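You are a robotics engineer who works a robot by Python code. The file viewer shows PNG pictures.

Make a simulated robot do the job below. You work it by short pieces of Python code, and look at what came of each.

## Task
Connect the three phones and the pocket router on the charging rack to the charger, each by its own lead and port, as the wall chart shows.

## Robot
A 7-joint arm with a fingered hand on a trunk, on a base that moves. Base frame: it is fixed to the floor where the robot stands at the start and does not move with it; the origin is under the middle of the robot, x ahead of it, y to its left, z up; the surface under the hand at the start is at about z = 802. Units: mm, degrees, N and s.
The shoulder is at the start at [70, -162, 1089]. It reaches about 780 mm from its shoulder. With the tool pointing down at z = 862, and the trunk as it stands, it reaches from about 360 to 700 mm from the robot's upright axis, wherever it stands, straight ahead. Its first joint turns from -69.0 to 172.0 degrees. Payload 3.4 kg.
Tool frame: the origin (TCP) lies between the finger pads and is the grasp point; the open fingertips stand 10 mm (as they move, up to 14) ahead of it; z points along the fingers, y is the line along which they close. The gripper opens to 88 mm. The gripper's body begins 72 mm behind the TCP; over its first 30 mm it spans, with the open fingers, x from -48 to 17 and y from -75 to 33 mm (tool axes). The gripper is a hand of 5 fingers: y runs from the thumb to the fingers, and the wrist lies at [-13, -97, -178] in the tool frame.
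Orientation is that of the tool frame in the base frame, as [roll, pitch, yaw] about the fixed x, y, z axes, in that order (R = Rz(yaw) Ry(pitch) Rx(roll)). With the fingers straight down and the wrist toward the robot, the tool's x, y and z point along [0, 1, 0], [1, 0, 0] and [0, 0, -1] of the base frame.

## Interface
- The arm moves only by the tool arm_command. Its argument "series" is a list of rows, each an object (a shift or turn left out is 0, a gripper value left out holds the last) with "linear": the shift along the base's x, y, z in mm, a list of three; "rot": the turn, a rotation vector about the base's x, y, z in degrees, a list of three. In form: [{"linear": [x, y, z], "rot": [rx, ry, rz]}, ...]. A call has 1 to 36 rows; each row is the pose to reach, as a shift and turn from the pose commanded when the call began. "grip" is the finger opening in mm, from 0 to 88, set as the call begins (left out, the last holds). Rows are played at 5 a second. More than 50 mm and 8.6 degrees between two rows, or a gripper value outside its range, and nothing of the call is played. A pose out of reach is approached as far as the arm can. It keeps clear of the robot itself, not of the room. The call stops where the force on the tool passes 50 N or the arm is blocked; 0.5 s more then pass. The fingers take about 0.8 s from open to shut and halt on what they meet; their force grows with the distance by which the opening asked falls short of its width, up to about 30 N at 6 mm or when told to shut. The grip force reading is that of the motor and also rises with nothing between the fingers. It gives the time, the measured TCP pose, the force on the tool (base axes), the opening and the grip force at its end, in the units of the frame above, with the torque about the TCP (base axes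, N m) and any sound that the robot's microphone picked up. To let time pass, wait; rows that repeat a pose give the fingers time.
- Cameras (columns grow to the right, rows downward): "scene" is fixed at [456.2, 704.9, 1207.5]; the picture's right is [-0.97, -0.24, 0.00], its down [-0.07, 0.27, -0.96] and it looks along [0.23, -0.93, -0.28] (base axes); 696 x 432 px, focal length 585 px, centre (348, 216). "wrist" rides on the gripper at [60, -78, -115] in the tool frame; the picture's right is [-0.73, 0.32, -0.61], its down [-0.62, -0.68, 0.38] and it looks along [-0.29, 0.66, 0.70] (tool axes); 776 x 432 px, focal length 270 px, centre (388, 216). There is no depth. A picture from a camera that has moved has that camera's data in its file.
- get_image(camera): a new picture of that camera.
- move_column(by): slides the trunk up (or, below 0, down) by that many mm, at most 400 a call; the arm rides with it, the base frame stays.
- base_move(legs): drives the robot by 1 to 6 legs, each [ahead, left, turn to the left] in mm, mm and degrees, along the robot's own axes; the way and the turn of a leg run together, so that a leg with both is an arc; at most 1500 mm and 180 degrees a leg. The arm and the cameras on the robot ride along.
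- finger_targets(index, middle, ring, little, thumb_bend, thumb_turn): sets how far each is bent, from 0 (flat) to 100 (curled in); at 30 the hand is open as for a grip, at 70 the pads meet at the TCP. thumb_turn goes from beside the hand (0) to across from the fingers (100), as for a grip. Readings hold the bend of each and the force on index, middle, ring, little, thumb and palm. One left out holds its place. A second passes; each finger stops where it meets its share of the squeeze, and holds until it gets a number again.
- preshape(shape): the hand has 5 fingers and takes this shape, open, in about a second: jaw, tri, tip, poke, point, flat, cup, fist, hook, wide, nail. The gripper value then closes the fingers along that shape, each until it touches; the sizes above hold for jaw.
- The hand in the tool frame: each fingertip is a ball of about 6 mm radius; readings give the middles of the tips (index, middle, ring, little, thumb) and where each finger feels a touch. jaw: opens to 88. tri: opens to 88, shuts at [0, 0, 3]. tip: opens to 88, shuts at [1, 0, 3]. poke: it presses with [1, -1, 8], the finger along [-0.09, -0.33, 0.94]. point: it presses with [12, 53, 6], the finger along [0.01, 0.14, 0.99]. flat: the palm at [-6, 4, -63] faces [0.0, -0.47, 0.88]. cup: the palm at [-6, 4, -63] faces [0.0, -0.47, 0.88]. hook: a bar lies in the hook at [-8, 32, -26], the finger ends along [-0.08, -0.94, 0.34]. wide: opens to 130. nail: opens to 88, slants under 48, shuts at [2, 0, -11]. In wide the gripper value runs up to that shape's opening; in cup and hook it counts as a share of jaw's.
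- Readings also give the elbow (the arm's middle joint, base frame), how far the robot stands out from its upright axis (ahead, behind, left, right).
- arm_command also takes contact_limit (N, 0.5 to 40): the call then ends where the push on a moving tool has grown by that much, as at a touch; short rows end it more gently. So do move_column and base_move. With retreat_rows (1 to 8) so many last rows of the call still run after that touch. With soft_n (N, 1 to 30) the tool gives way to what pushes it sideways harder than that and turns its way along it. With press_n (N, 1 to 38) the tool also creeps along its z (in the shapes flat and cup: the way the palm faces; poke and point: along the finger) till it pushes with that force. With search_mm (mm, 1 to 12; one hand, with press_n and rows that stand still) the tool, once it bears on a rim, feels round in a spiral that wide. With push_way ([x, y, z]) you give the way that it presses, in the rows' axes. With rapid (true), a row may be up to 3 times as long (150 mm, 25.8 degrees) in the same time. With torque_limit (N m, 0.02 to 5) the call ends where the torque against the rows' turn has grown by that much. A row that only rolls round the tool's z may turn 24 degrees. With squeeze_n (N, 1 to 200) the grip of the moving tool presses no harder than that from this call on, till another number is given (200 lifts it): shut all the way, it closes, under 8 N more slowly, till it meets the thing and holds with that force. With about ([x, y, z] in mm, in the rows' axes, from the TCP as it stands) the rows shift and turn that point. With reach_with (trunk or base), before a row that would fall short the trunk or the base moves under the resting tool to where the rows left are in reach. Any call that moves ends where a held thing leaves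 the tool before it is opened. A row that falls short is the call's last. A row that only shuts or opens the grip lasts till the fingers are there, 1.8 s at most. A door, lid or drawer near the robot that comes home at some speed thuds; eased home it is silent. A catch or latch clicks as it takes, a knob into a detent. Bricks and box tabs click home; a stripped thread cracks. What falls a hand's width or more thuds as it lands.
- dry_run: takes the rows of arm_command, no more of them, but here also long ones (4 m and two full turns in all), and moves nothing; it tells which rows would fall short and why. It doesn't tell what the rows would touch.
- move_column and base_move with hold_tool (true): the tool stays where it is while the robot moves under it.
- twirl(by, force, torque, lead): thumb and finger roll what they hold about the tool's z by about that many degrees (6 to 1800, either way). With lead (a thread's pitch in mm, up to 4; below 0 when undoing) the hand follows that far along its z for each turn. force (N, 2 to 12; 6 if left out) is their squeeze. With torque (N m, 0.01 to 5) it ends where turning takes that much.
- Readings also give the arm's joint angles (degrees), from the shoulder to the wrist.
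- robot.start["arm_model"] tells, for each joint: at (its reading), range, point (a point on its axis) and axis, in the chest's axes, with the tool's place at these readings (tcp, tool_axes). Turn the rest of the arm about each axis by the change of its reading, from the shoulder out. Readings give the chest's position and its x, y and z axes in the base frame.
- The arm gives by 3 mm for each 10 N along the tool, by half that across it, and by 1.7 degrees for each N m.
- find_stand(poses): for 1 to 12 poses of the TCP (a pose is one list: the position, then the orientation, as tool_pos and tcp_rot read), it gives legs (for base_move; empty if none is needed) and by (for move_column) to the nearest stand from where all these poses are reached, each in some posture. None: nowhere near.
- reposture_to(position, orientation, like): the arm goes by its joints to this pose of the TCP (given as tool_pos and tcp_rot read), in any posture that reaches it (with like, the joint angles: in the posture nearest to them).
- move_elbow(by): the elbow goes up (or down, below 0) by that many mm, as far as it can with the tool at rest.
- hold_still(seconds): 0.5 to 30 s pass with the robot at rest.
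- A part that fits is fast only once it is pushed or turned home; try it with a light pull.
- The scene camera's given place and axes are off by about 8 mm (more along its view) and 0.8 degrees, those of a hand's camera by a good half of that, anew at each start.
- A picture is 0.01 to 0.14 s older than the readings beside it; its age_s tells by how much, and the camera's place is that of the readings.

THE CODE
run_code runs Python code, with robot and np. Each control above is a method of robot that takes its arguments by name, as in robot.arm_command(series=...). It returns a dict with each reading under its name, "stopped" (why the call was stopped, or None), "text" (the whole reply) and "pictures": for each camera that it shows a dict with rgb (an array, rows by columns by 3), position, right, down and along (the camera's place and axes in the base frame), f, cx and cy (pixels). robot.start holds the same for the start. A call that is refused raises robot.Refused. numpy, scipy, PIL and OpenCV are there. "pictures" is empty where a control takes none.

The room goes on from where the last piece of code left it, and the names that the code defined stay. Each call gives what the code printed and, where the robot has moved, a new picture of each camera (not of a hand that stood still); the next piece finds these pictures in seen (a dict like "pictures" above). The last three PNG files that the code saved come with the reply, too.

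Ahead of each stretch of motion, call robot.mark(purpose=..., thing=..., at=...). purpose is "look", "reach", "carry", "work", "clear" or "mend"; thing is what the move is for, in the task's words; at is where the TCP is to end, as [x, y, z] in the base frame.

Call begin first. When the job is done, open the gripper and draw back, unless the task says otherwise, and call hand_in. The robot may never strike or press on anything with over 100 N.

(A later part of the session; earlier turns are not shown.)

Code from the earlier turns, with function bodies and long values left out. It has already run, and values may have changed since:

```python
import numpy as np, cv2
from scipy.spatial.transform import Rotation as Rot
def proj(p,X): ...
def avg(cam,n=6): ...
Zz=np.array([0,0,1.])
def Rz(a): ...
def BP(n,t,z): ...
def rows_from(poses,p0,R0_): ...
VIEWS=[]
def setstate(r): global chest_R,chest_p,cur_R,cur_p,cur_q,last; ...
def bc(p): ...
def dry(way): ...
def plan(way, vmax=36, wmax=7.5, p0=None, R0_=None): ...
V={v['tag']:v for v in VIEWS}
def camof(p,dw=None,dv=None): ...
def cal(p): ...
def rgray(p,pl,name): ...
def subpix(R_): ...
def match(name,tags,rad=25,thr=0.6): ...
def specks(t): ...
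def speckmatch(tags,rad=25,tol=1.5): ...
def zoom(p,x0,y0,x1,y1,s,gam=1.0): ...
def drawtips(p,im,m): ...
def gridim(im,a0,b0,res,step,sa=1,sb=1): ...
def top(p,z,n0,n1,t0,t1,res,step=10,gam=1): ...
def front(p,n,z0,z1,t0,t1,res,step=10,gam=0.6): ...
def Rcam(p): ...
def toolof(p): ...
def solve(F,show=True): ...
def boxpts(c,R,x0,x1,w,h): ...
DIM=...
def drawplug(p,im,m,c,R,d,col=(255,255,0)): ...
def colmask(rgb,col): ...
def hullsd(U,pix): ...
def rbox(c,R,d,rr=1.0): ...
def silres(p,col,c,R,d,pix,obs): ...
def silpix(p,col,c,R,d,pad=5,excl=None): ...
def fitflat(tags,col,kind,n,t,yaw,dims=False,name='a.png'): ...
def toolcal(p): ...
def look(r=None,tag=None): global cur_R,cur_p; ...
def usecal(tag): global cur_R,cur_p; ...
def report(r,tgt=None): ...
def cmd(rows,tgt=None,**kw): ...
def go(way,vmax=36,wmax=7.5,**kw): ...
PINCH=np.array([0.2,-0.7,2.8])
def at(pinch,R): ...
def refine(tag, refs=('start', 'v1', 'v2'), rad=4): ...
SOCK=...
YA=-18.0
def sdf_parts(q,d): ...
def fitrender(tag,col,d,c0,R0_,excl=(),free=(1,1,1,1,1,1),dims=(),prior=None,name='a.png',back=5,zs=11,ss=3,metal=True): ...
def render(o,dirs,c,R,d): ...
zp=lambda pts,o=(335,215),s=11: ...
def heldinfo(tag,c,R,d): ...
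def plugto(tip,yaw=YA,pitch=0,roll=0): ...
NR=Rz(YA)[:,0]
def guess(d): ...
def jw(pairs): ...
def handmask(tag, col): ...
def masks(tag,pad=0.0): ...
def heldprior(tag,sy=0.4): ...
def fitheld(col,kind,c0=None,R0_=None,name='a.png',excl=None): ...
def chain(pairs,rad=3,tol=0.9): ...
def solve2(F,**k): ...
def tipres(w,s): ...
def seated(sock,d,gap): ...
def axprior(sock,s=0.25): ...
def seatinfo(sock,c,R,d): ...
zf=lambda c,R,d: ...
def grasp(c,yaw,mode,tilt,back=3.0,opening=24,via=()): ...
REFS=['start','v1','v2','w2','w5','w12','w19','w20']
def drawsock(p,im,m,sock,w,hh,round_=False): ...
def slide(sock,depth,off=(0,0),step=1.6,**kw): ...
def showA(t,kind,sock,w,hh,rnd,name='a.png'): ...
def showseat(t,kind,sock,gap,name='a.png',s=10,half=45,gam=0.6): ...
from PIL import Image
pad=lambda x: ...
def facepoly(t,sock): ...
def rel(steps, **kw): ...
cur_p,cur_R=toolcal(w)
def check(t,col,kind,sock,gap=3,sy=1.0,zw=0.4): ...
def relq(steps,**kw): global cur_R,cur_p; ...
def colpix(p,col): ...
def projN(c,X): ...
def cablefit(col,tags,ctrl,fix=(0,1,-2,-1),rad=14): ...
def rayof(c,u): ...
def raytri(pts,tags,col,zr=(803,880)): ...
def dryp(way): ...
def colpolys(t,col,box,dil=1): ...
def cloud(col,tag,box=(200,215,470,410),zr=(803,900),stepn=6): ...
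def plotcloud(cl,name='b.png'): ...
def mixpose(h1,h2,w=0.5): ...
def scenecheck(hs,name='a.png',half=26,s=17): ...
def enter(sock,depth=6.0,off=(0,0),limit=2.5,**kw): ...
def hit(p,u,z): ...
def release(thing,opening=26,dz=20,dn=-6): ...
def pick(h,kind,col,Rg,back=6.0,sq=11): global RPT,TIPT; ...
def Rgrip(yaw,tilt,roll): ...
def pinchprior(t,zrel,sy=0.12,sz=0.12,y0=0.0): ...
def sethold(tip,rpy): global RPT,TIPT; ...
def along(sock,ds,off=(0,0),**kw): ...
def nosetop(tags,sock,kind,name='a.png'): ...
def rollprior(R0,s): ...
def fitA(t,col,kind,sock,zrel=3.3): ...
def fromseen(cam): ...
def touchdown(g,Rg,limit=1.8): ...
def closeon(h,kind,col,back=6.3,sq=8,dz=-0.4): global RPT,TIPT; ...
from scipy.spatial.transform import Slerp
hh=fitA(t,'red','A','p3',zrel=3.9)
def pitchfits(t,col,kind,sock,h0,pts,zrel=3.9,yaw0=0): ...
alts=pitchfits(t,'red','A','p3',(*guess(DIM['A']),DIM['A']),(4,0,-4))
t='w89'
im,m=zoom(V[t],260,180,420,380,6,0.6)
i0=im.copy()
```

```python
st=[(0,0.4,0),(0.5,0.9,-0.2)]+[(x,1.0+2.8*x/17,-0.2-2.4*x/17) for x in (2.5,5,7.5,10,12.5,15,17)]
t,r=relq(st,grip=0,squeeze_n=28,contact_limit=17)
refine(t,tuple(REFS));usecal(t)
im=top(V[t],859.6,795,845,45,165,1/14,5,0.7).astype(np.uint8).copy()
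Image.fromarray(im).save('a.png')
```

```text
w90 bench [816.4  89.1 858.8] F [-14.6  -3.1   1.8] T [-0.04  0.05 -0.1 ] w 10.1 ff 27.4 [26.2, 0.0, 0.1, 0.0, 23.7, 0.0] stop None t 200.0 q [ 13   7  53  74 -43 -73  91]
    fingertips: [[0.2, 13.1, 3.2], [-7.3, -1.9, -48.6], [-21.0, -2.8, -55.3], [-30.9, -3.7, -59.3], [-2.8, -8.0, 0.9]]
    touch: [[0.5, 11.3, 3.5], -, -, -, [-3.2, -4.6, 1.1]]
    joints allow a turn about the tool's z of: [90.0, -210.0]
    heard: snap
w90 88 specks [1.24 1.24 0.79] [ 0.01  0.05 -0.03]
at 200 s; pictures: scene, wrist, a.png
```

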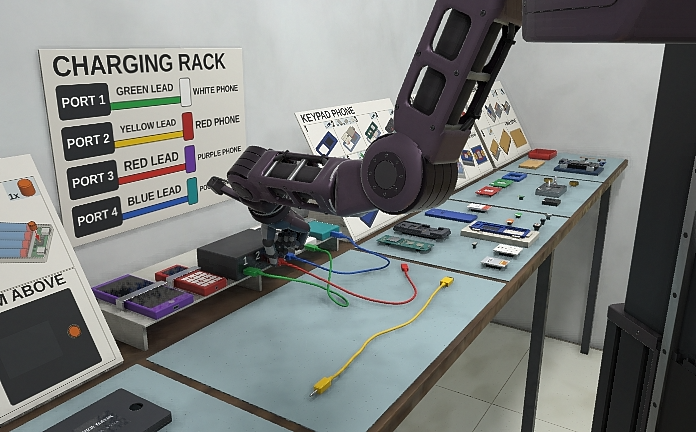

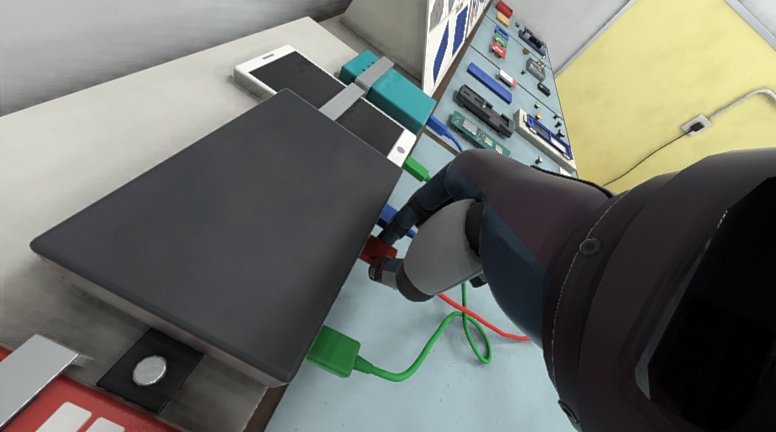

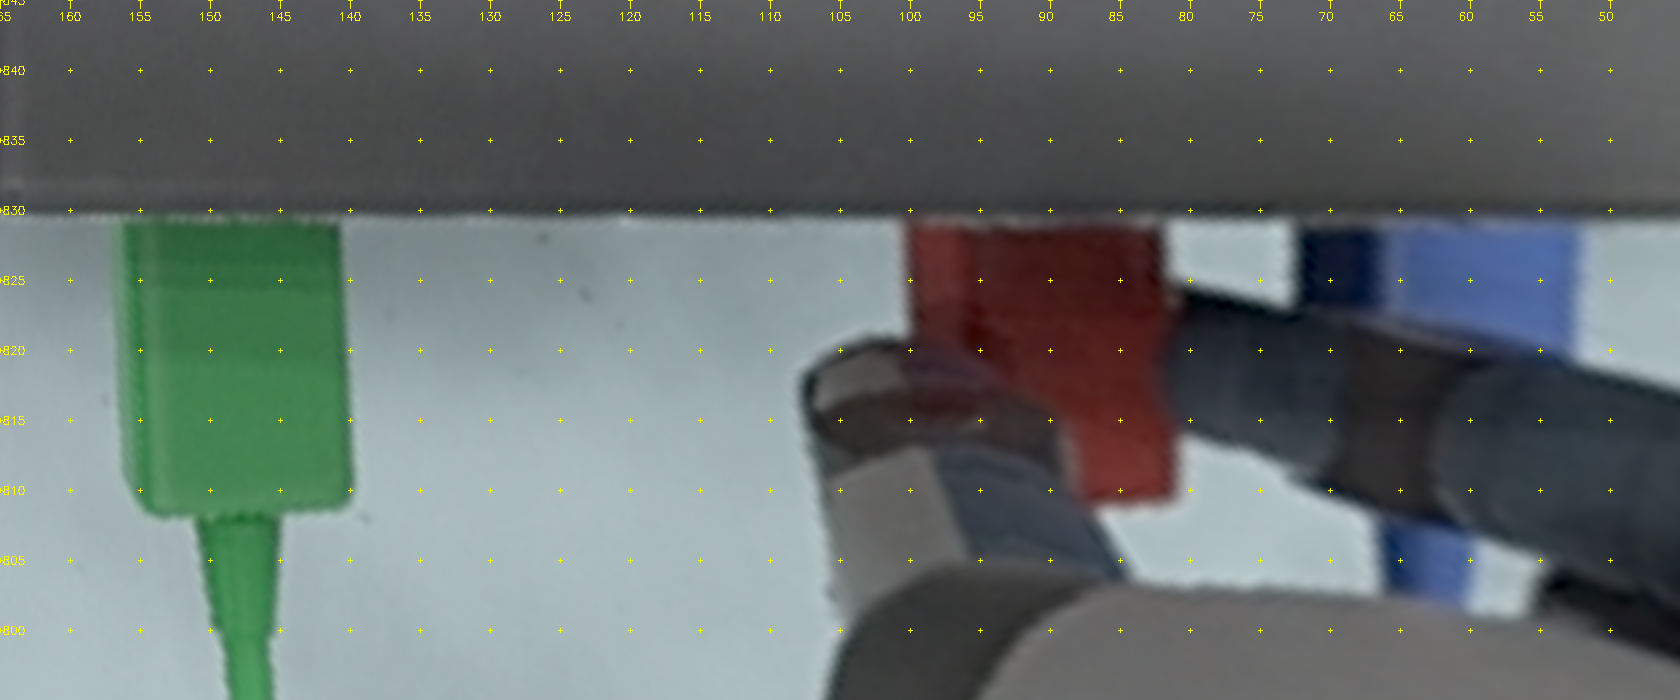

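```python
t,r=relq([(-4,-0.7,0.5),(-8,-1.5,1.0),(-10.5,-2,1.3),(-11.3,-2,1.3)])
refine(t,tuple(REFS));usecal(t)
im=top(V[t],859.6,795,845,45,165,1/14,5,0.7).astype(np.uint8).copy()
Image.fromarray(im).save('a.png')
```

```text
w91 bench [813.   90.3 859.5] F [0.8 0.5 0.5] T [-0.04  0.02  0.04] w 10.3 ff 27.9 [23.3, 0.0, 0.0, 0.1, 23.9, 0.0] stop None t 201.1 q [ 11   6  53  77 -43 -73  90]
    fingertips: [[0.3, 12.7, 3.3], [-7.3, -1.9, -48.6], [-21.0, -2.8, -55.3], [-30.9, -3.7, -59.3], [1.0, -8.6, 0.7]]
    touch: [[0.0, 11.0, 3.4], -, -, -, [0.9, -5.8, 1.4]]
    joints allow a turn about the tool's z of: [120.0, -360.0]
w91 106 specks [0.76 1.29 0.68] [ 0.05 -0.01  0.12]
at 201 s; pictures: scene, wrist, a.png
```

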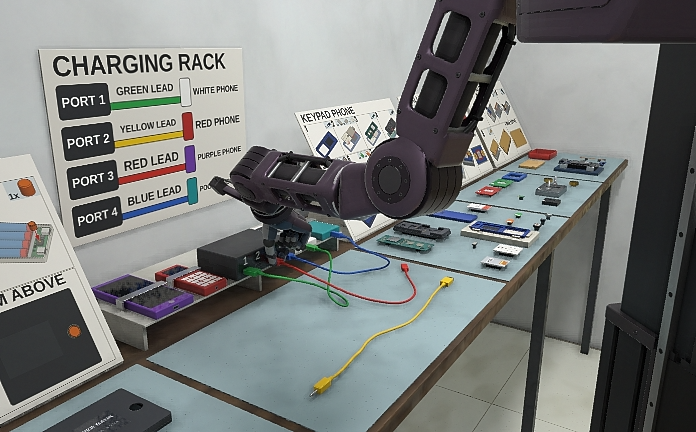

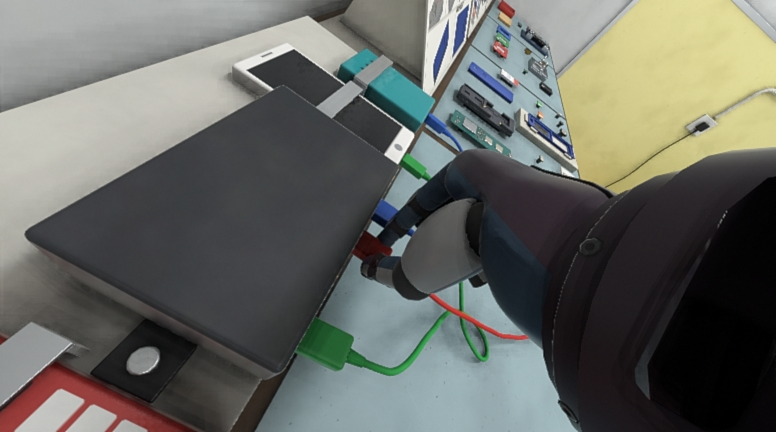

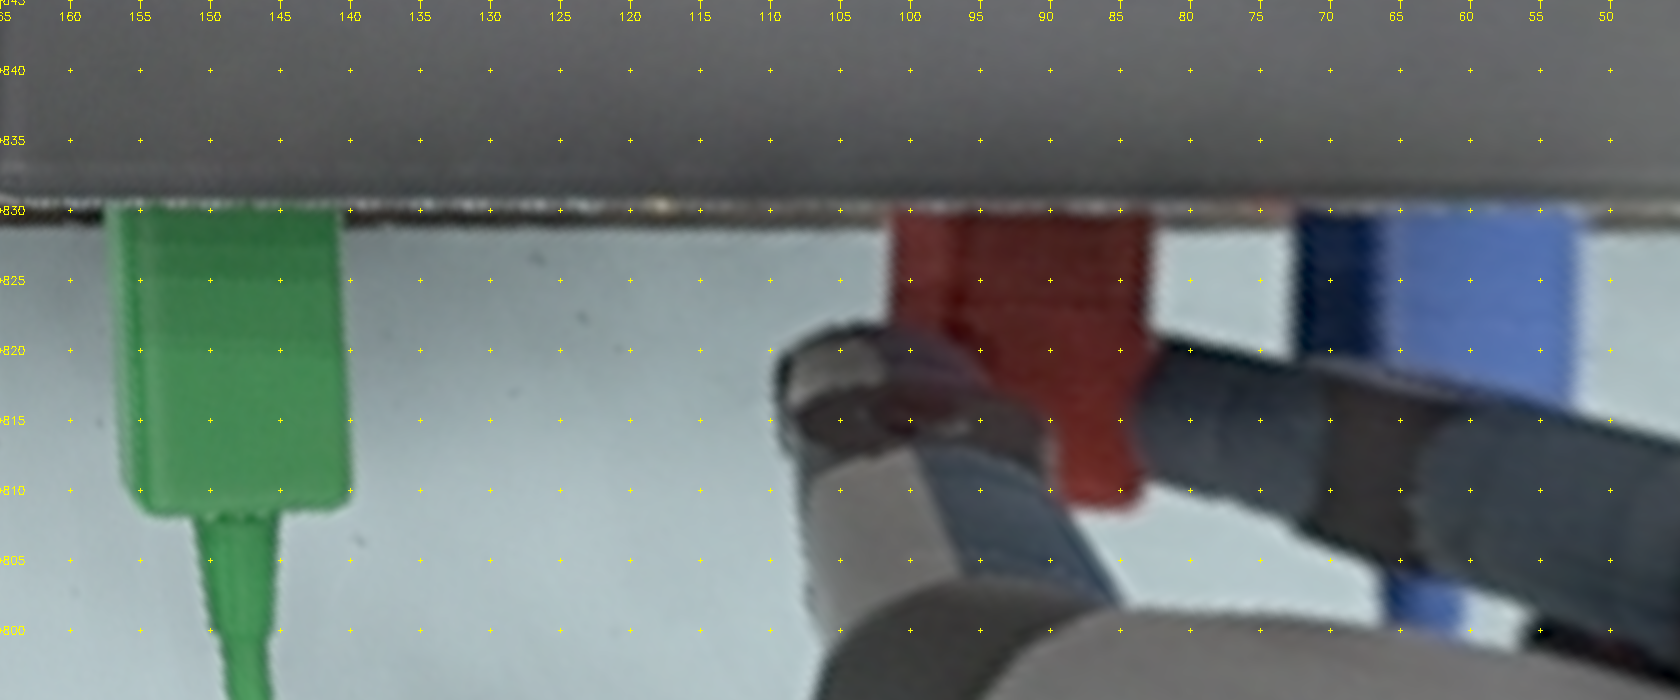

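```python
t,r=relq([(-1.2,-0.3,0),(-2.2,-0.5,0)])
refine(t,tuple(REFS));usecal(t)
im=top(V[t],859.6,795,845,45,165,1/10,5,0.7).astype(np.uint8).copy()
Image.fromarray(im).save('a.png')
V['sc']=avg('scene',10);V['sc']['tag']='sc'
im=top(V['sc'],806,540,860,-200,360,1/3,20,0.8).astype(np.uint8).copy()
Image.fromarray(im).save('b.png')
im,m=zoom(V['sc'],380,250,470,310,16,0.8);Image.fromarray(im).save('c.png')
```

```text
w92 bench [812.1  91.2 860.5] F [3.7 0.7 1. ] T [-0.02 -0.04  0.11] w 10.9 ff 27.7 [22.9, 0.0, 0.0, 0.1, 23.8, 0.0] stop None t 201.7 q [ 11   5  53  78 -43 -73  90]
    fingertips: [[0.3, 12.7, 3.3], [-7.3, -1.9, -48.6], [-21.0, -2.8, -55.3], [-30.9, -3.7, -59.3], [2.9, -9.4, 1.3]]
    touch: [[0.1, 10.4, 3.4], -, -, -, [2.1, -6.4, 1.6]]
    joints allow a turn about the tool's z of: [120.0, -360.0]
w92 104 specks [ 0.29  0.43 -0.36] [ 0.04 -0.05  0.06]
at 202 s; pictures: scene, wrist, a.png, b.png, c.png
```

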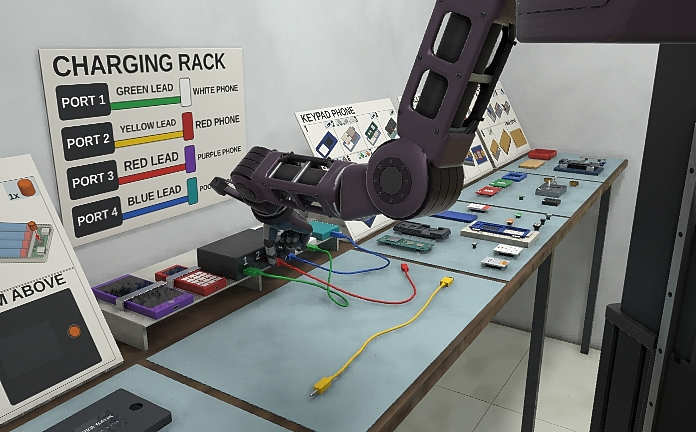

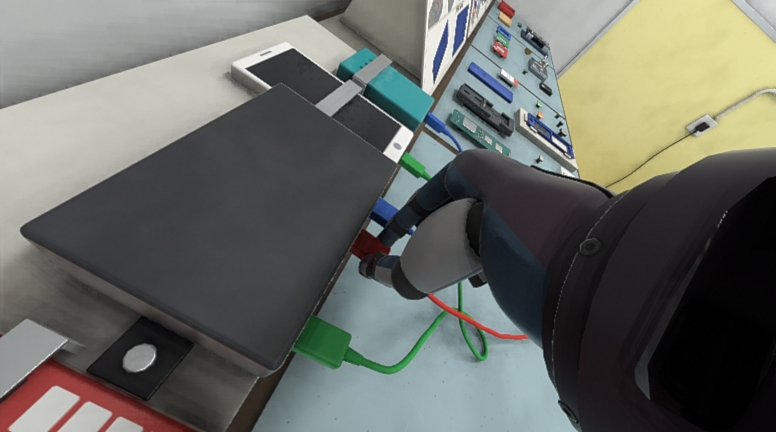

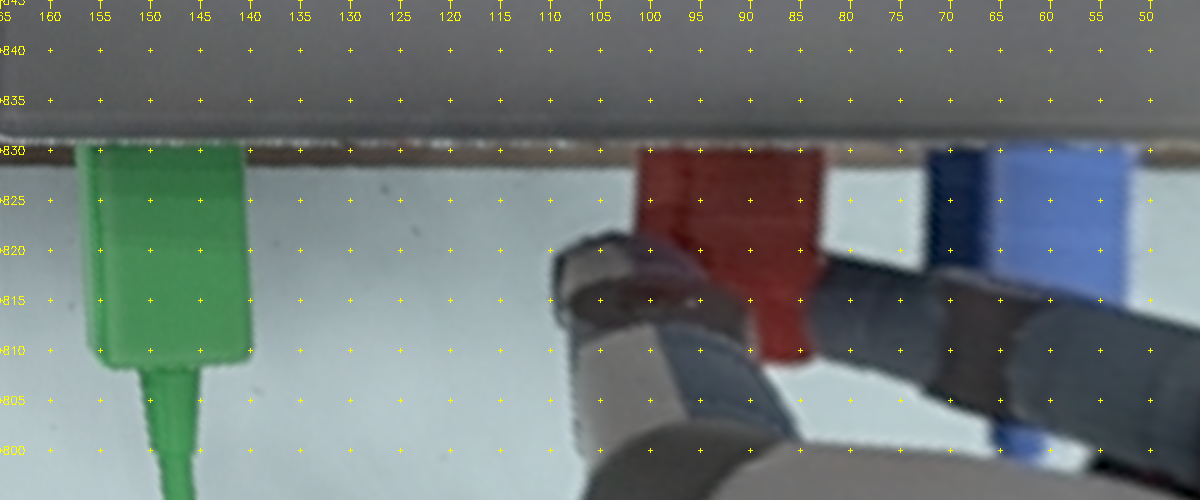

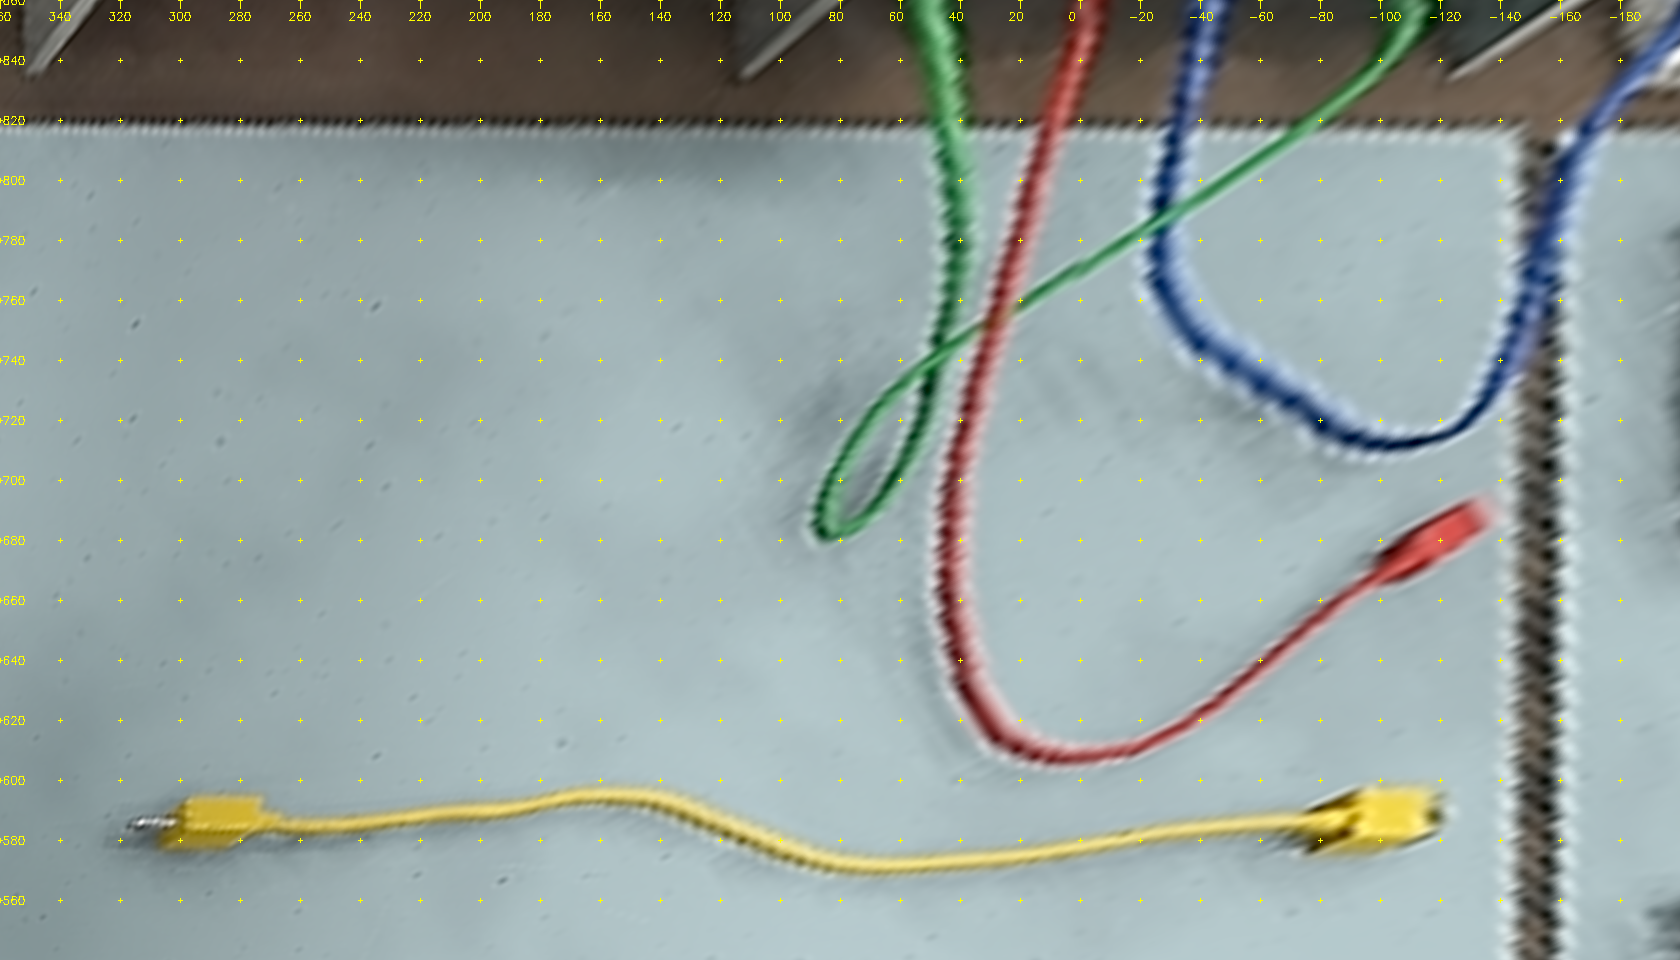

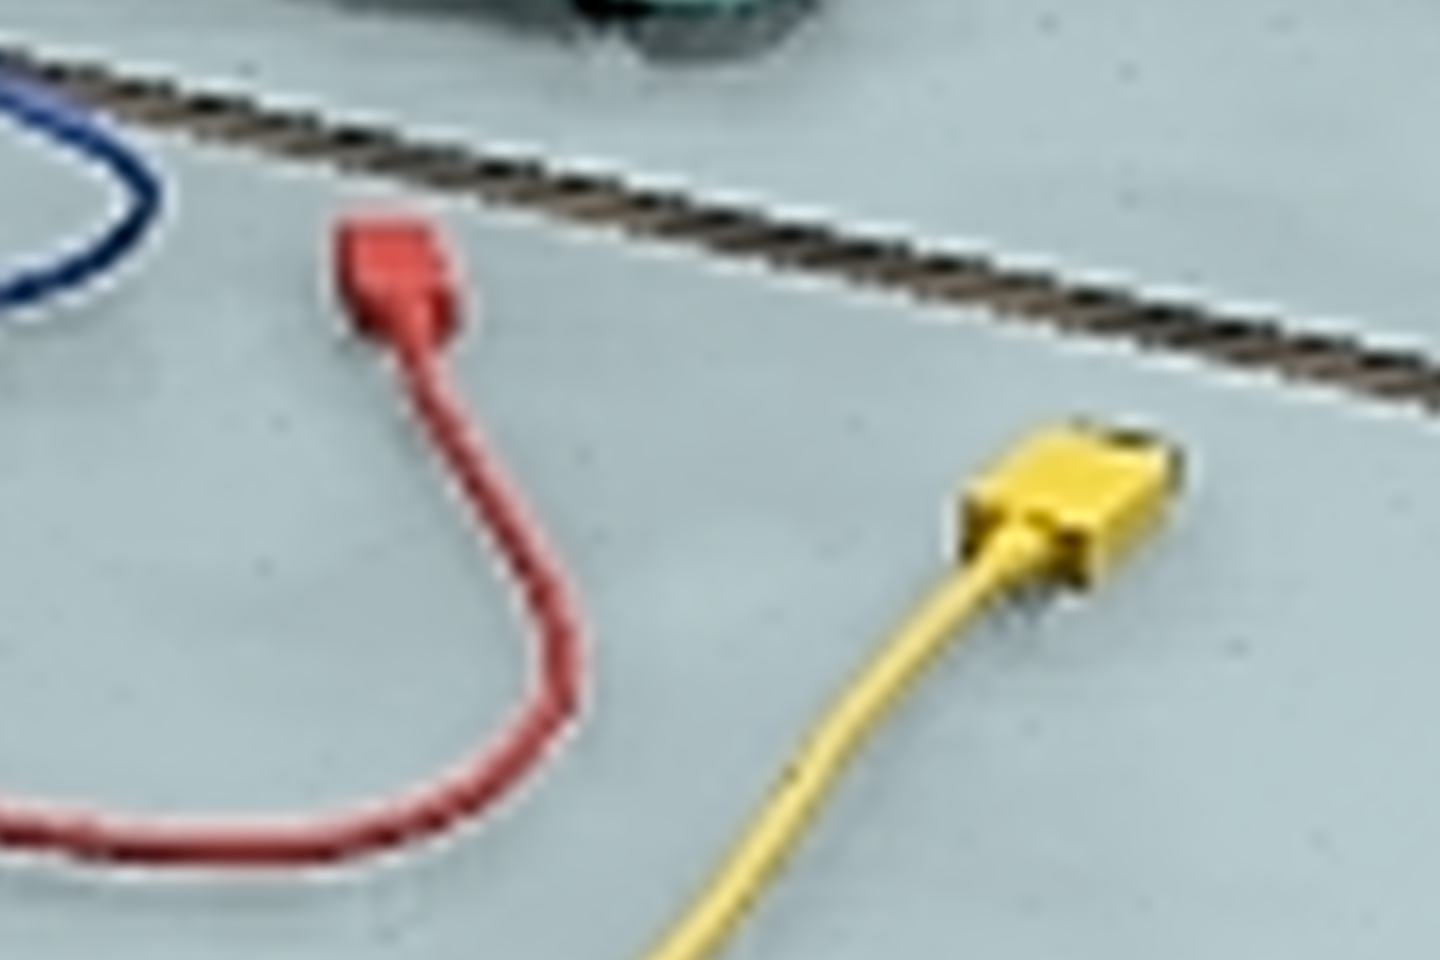

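```python
hRM=fitflat(['sc'],'red','M',679,-117,-80)
print(last['text'])
def dr(poses):
    r=robot.dry_run(series=rows_from(poses,cur_p,cur_R));print('  ',r['text'].split('fingertips')[0][:700].replace('\n',' | '))
def sockpose(sock,mode,tilt,ds=0,L=25.0):
    R=Rgrip(YA if mode=='A' else YA+180,tilt,0)
    return at(BP(*SOCK[sock])+(ds-L)*NR+3.5*Zz,R)
for sock in('purple','redph'):
    for mode,tilt in(('A',7),('A',15),('B',-7),('B',-21)):
        print(sock,mode,tilt);dr([sockpose(sock,mode,tilt,18)])
```

```text
red M [ 677.92 -114.39  -73.7 ]
time: 201.7
tool_pos: [800.1, -161.3, 859.6]
tcp_rot: [179.2, -12.1, -16.4]
ft_force: [3.7, -0.5, 1.0]
torque: [-0.03, -0.03, 0.11]
gripper_width: 10.9
finger_force: 27.7
shape: tip
bend: [64.0, 100.0, 100.0, 100.0, 65.0, 100.0]
finger forces: [22.9, 0.0, 0.0, 0.1, 23.8, 0.0]
fingertips: [[0.3, 12.7, 3.3], [-7.3, -1.9, -48.6], [-21.0, -2.8, -55.3], [-30.9, -3.7, -59.3], [2.9, -9.4, 1.3]]
touch: [[0.1, 10.4, 3.4], -, -, -, [2.1, -6.4, 1.6]]
joint angles: [11.1, 5.3, 53.1, 77.8, -42.6, -73.4, 90.3]
elbow: [546.0, 61.3, 1063.5]
joints allow a turn about the tool's z of: [120.0, -360.0]
trunk travel left (down, up): [-847.0, 93.0]
robot x, y, heading: [319.5, 188.9, 26.8]
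stands out: [381.0, 261.0, 261.0, 555.0]
chest position: [321.0, 184.6, 1362.7]
chest axes: [[0.8935, 0.4491, -0.0007], [-0.4491, 0.8935, 0.0022], [0.0016, -0.0016, 1.0]]
purple A 7
   every row is in reach | 
purple A 15
   every row is in reach | 
purple B -7
   every row is in reach | 
purple B -21
   every row is in reach | 
redph A 7
   every row is in reach | 
redph A 15
   every row is in reach | 
redph B -7
   every row is in reach | 
redph B -21
   every row is in reach |
at 202 s; pictures: scene, wrist, a.png
```

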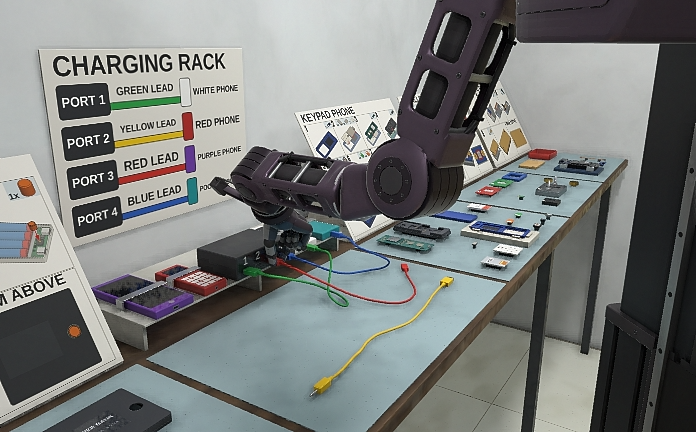

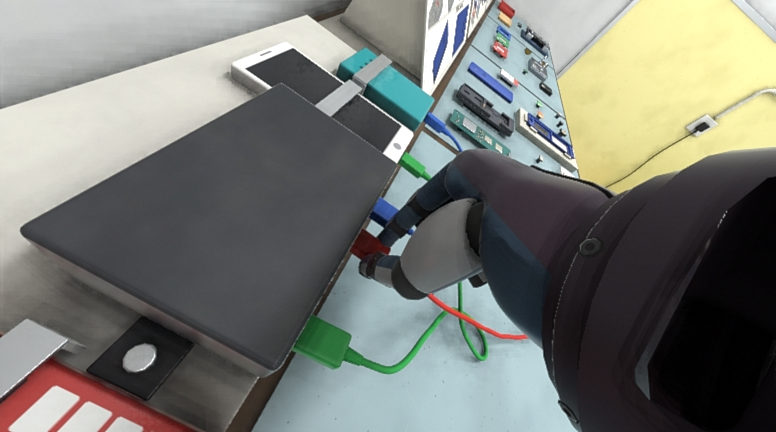

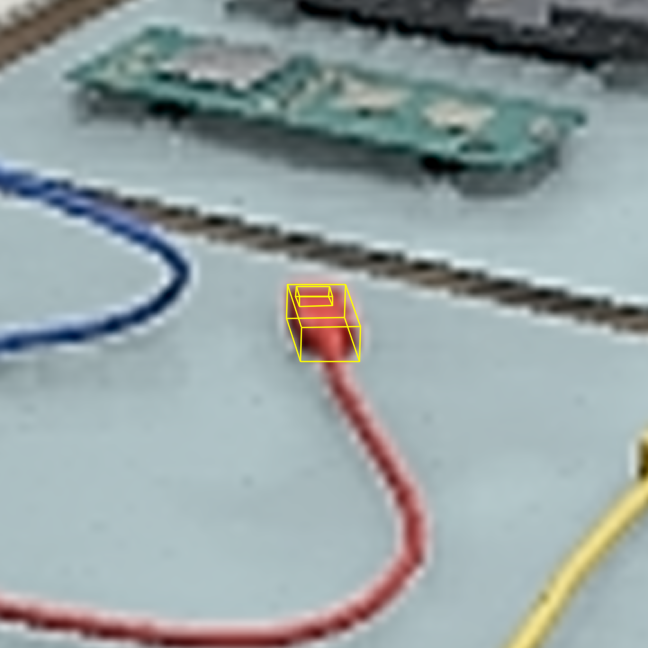

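```python
b0=hit(V['sc'],(122.5,362.5),803);print('board foot',b0,hit(V['w86'],(288,65),803))
c=cal(V['sc'])
for u in((30,155),(60,222),(90,290)):
    d=rayof(c,u);o=bc(c['position']);db=bc(d);k=(b0[1]-o[1])/db[1];print(u,(o+k*db).round())
for tilt in(7,12,15):
    p,R=sockpose('purple','A',tilt,12)
    print(tilt,'cam',bc(p+R@np.array([60,-78,-115])).round(),'wrist',bc(p+R@np.array([-13,-97,-178])).round())
c,Rp,_=hRM
for tilt in(7,10,15):
    Rg=Rgrip(-73.7,tilt,-1.5);g=c-6.3*Rp[:,0];g[2]=810.5
    print(tilt);dr([at(g+80*Zz,Rg),at(g-3*Zz,Rg)])
```

```text
board foot [841.18 384.31 803.  ] [843.56 382.43 803.  ]
(30, 155) [ 987.  384. 1065.]
(60, 222) [940. 384. 980.]
(90, 290) [893. 384. 894.]
7 cam [865. 373. 977.] wrist [ 785.  392. 1030.]
12 cam [854. 373. 980.] wrist [ 770.  392. 1027.]
15 cam [848. 373. 982.] wrist [ 761.  392. 1024.]
7
   every row is in reach | 
10
   every row is in reach | 
15
   every row is in reach |
at 202 s; pictures: scene, wrist
```

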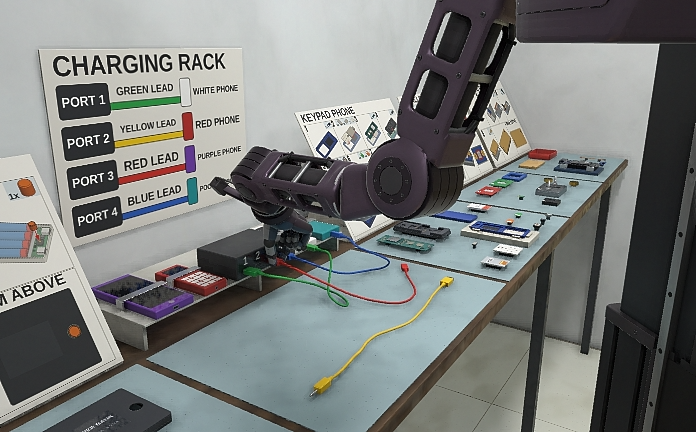

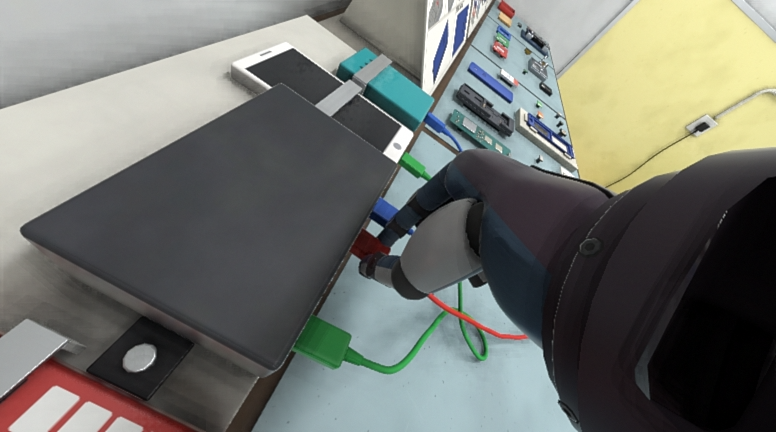

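```python
usecal('w92')
pin=cur_p+cur_R@PINCH
up=at(pin+24*Zz-3*NR,cur_R)
robot.mark(purpose='clear',thing='red lead, USB plug in port 3',at=[float(x) for x in up[0]])
a=at(pin+1.8*NR,cur_R)
r=cmd(rows_from([a,a],cur_p,cur_R)+plan([at(pin+1.0*NR+8*Zz,cur_R),up],vmax=12),up,grip=21)
t=VIEWS[-1]['tag'];refine(t,tuple(REFS));usecal(t)
showseat(t,'A','p3',0,name='b.png')
c,Rp,_=hRM
Rg=Rgrip(-73.7,7,-1.5);g=c-6.3*Rp[:,0];g[2]=810.5
sl=Slerp([0,1],Rot.from_matrix([cur_R,Rg]))
way=[at(BP(775,60,905),sl(0.15).as_matrix()),at(BP(700,-55,890),sl(0.75).as_matrix()),at(g+45*Zz-2*NR,Rg),at(g+22*Zz,Rg)]
robot.mark(purpose='reach',thing='red lead, micro plug',at=[float(x) for x in at(g,Rg)[0]])
r=go(way,vmax=32,wmax=7,grip=25)
t=VIEWS[-1]['tag'];refine(t,tuple(REFS));usecal(t)
hRM=fitflat([t],'red','M',677.9,-114.4,-73.7)
```

```text
w93 err [-1.1 -1.5  0. ] [ 0.1  0.1 -0.2] bench [808.5  90.2 884.1] F [-0.3  0.4  0.1] T [-0.01 -0.    0.03] w 22.7 ff 0.1 [0.1, 0.1, 0.0, 0.0, 0.0, 0.0] stop None t 203.6 q [ 13   3  56  84 -44 -76  84]
    fingertips: [[-0.3, 16.4, 3.2], [-7.2, -3.9, -40.1], [-21.6, -6.3, -47.4], [-29.9, -6.9, -52.1], [-0.4, -16.4, 2.6]]
    joints allow a turn about the tool's z of: [140.0, -360.0]
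w93 112 specks [0.05 1.08 0.16] [ 0.03  0.   -0.01]
w94 err [-1.8  1.3  0.4] [ 0.   0.3 -0.2] bench [ 671.8 -107.8  835.6] F [ 0.4 -0.5 -0.3] T [-0.03  0.    0.03] w 26.3 ff 0.1 [0.0, 0.1, 0.0, 0.1, 0.0, 0.1] stop None t 206.6 q [ 25  25 113  54 -77 -69 105]
    fingertips: [[-0.4, 17.5, 3.1], [-7.2, -3.9, -40.1], [-21.6, -6.3, -47.4], [-29.9, -6.9, -52.1], [0.3, -19.1, 2.0]]
    joints allow a turn about the tool's z of: [30.0, -220.0]
w94 172 specks [ 1.06 -0.56 -0.1 ] [-0.06 -0.01  0.1 ]
red M [ 677.7  -114.57  -70.83]
at 207 s; pictures: scene, wrist, b.png, a.png
```

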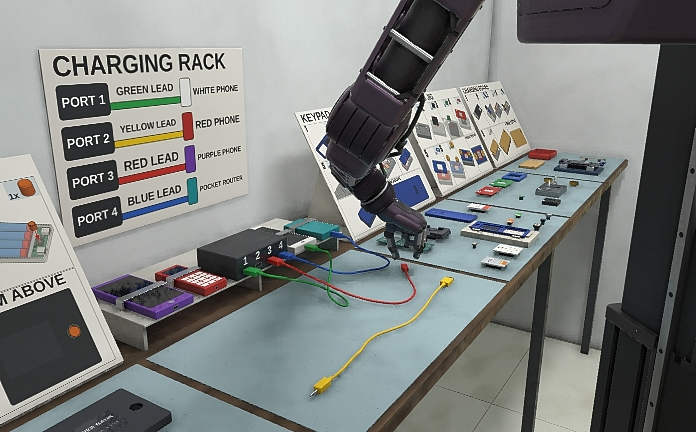

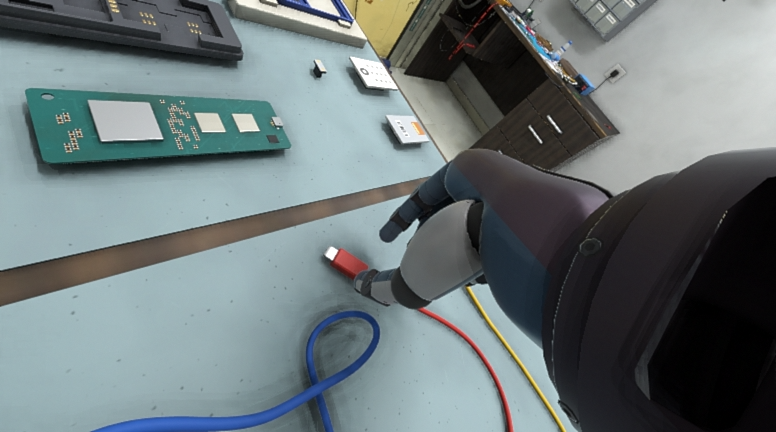

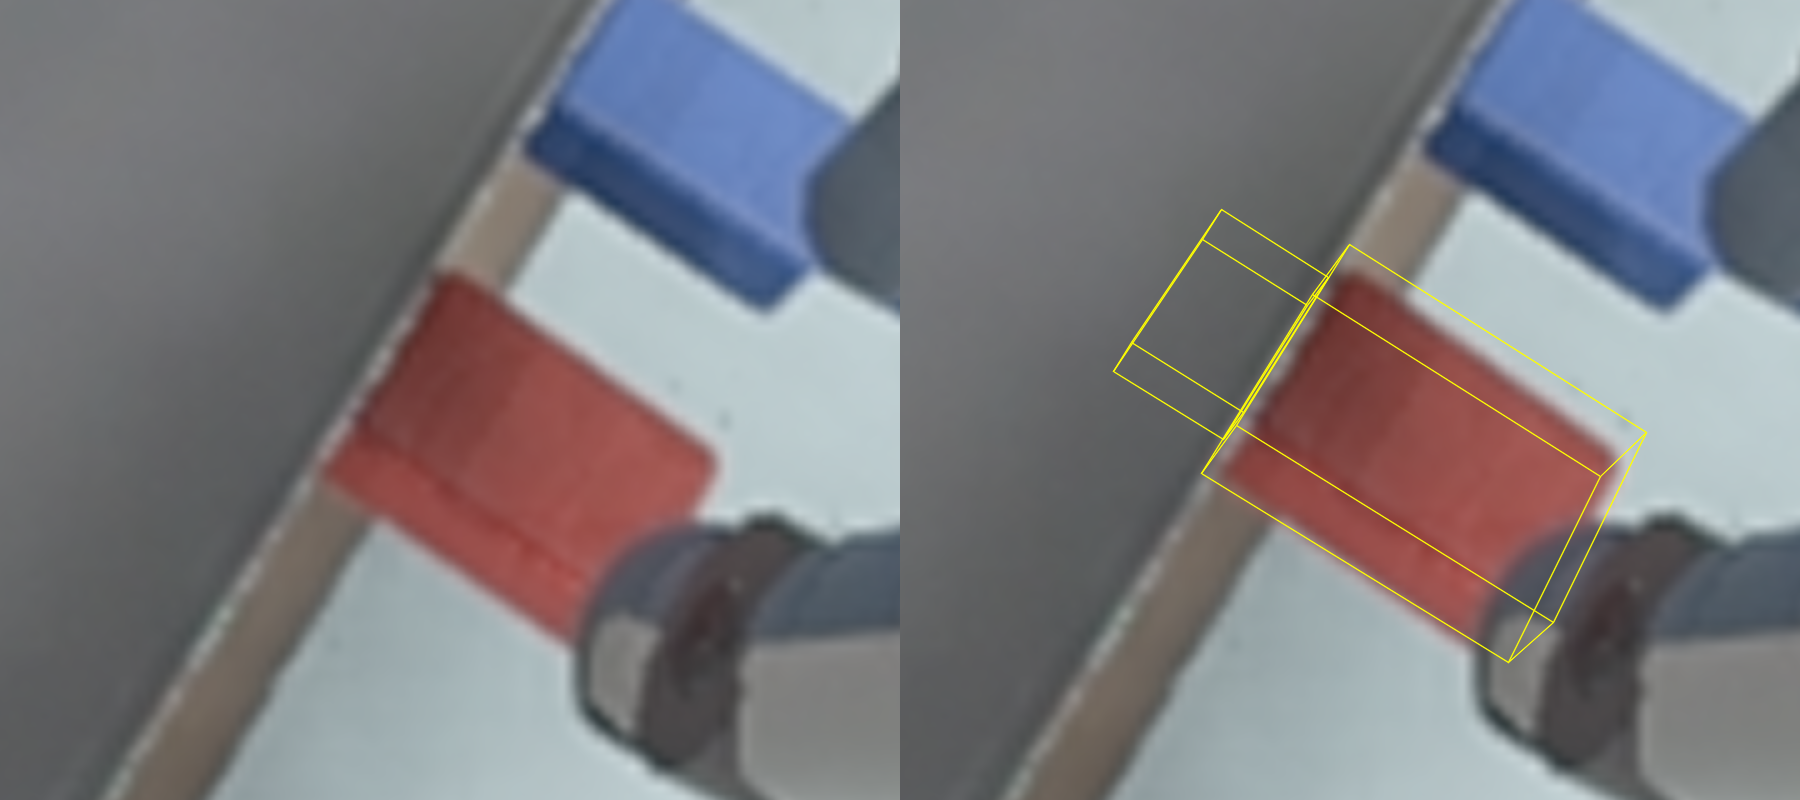

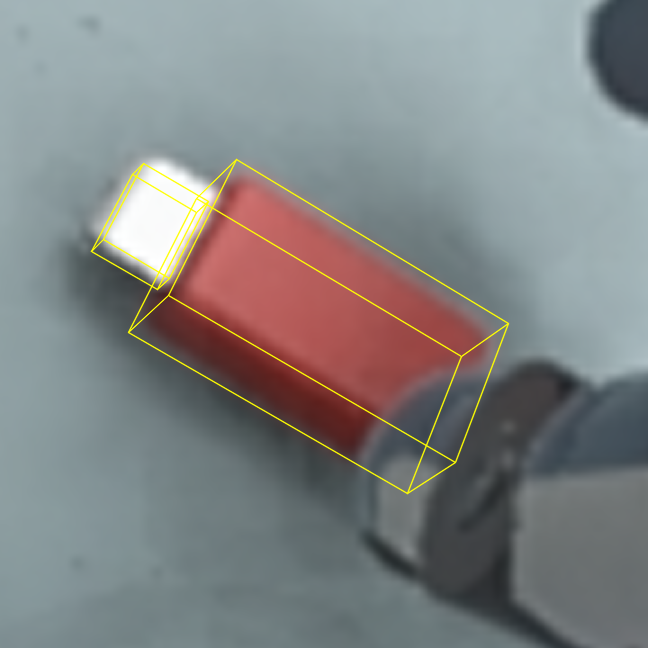

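```python
t='w94'
V['sc']=avg('scene',10);V['sc']['tag']='sc'
hRM=fitflat([t,'sc'],'red','M',677.7,-114.5,-71)
h1=fitrender(t,'red',DIM['M'],hRM[0],hRM[1],excl=masks(t),free=(1,1,1,1,0,1),prior=zf,name='f.png',zs=8);print(bc(h1[0]),Rot.from_matrix(h1[1]).as_euler('xyz',degrees=True))
h2=fitrender(t,'red',DIM['M'],hRM[0],hRM[1],excl=masks(t),free=(1,1,1,0,0,1),dims=('L','W','H'),prior=zf,name='b.png',zs=8);print(bc(h2[0]),Rot.from_matrix(h2[1]).as_euler('xyz',degrees=True))
im,m=zoom(V[t],315,238,375,285,16,1.0);Image.fromarray(im).save('c.png')
```

```text
red M [ 677.71 -114.55  -71.08]
w94 fit [-0.27  0.16  0.06  0.15 -0.98] sd [0.03 0.06 0.08 0.9  0.21] cost 1442 1290
[ 677.68 -114.23  806.6 ] [  0.15   0.   -72.06]
w94 fit [-0.    0.34  0.22 -1.67 23.67 12.46  7.96] sd [0.06 0.07 0.1  0.22 0.1  0.12 0.17] cost 1411 1290
[ 677.98 -114.34  806.76] [  0.     0.   -72.75]
at 207 s; pictures: f.png, b.png, c.png
```

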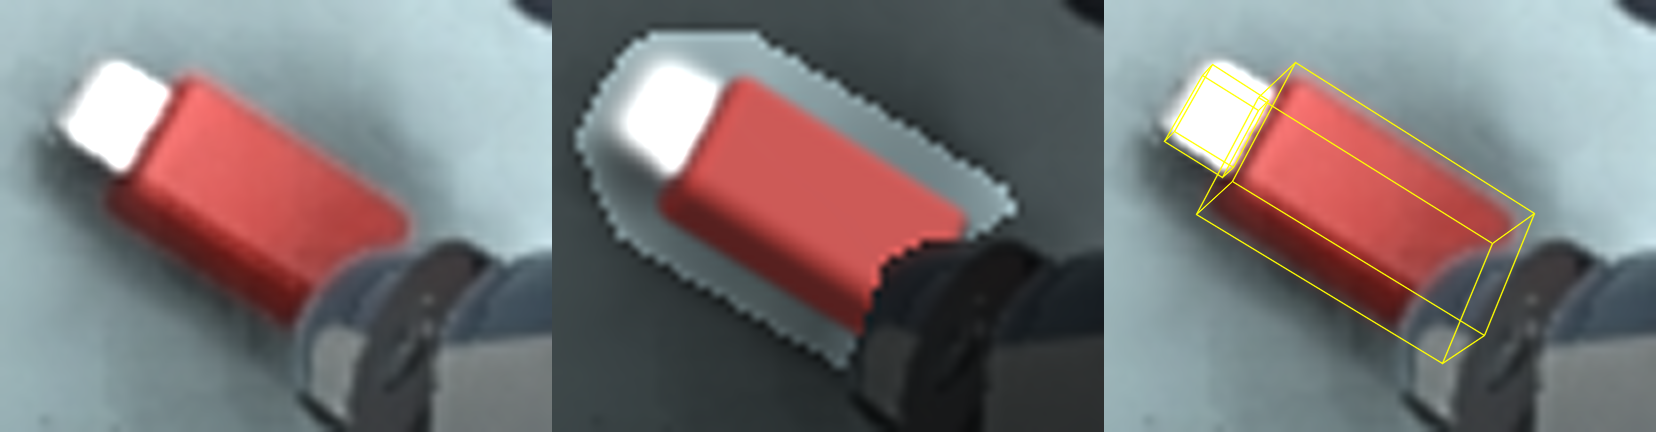

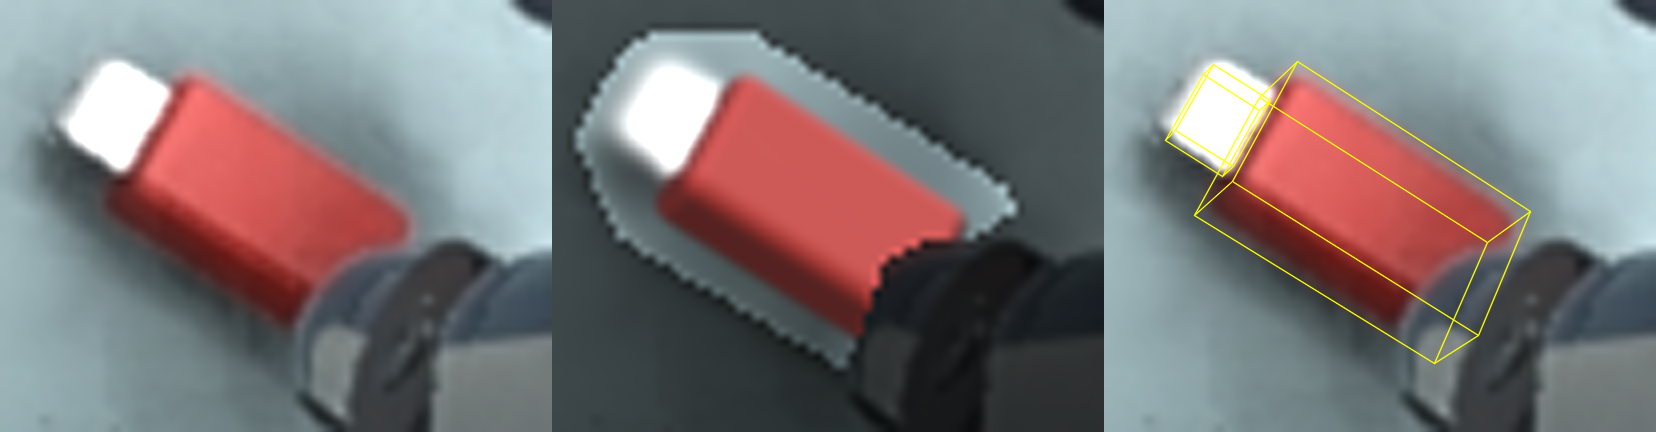

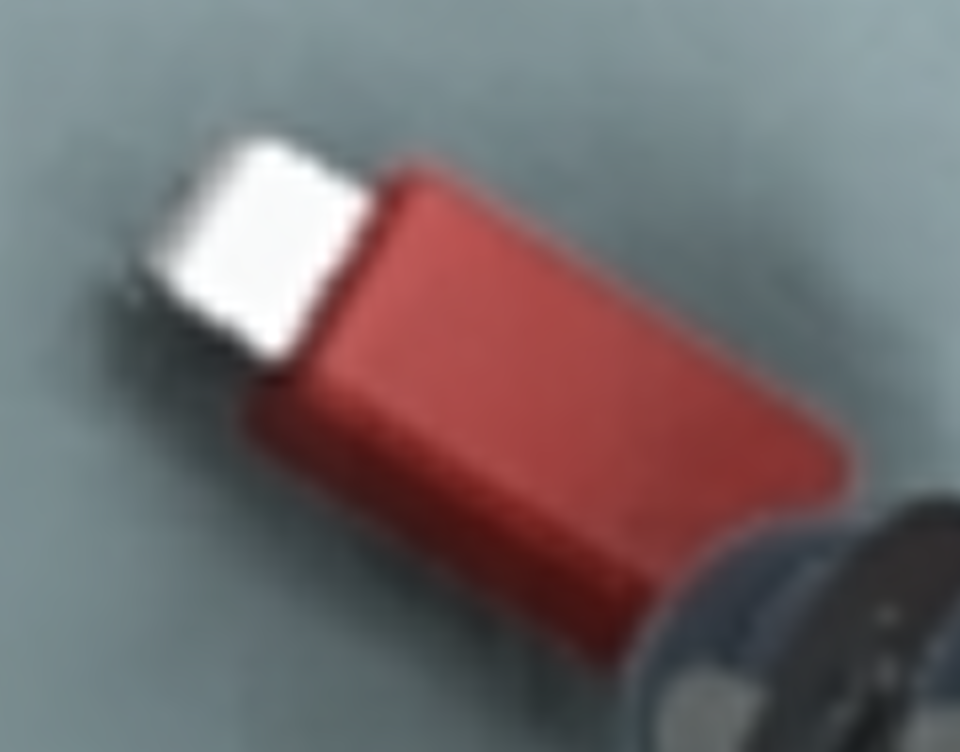

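```python
cands=[]
for k,v in V.items():
    if not k.startswith('w'):continue
    try:
        c=cal(v);X=BP(*SOCK['purple']);u=proj(c,X);d=X-c['position'];dist=np.linalg.norm(d)
        if 10<u[0]<766 and 10<u[1]<422 and d@c['along']>0: cands.append((k,round(dist),round(float(d@NR/dist),2),u.round().astype(int).tolist()))
    except Exception as e: pass
print(sorted(cands,key=lambda x:x[1])[:30])
```

```text
[('w22', 156, 0.59, [379, 170]), ('w23', 156, 0.59, [379, 169]), ('w21', 159, 0.56, [376, 177]), ('w20', 185, 0.54, [348, 204]), ('w71', 222, 0.91, [431, 112]), ('w72', 222, 0.91, [429, 110]), ('w70', 223, 0.9, [427, 115]), ('w65', 228, 0.85, [414, 105]), ('w67', 228, 0.85, [416, 105]), ('w68', 228, 0.86, [418, 105]), ('w66', 229, 0.85, [415, 107]), ('w69', 229, 0.85, [416, 110]), ('w64', 232, 0.84, [412, 115]), ('w85', 256, 0.92, [396, 68]), ('w86', 256, 0.92, [396, 68]), ('w84', 258, 0.91, [394, 74]), ('w62', 282, 0.47, [424, 151]), ('w61', 283, 0.46, [422, 149]), ('w60', 284, 0.49, [425, 156]), ('w59', 285, 0.49, [426, 158]), ('w58', 288, 0.48, [425, 167]), ('w57', 289, 0.47, [428, 165]), ('w63', 292, 0.48, [407, 159]), ('w12', 366, 0.36, [442, 126]), ('w13', 366, 0.33, [443, 126]), ('w16', 368, 0.32, [443, 123]), ('w18', 368, 0.33, [443, 124]), ('w9', 369, 0.35, [439, 134]), ('w17', 369, 0.32, [443, 124]), ('w10', 370, 0.35, [438, 137])]
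at 207 s; pictures: none, as the robot has not moved
```

```python
rows_=[]
for sock in('purple','redph'):
    n0,t0,z0=SOCK[sock];ims=[]
    for k in('w22','w71','w65','w86'):
        im=front(V[k],n0,838,862,round(t0)-12,round(t0)+12,1/19,2,0.7).astype(np.uint8).copy()
        x=int((round(t0)+12-t0)*19);y=int((862-z0)*19);cv2.drawMarker(im,(x,y),(0,255,255),cv2.MARKER_CROSS,20,1)
        ims.append(im)
    rows_.append(np.hstack(ims))
Image.fromarray(np.vstack(rows_)).save('a.png')
```

```text
at 207 s; pictures: a.png
```

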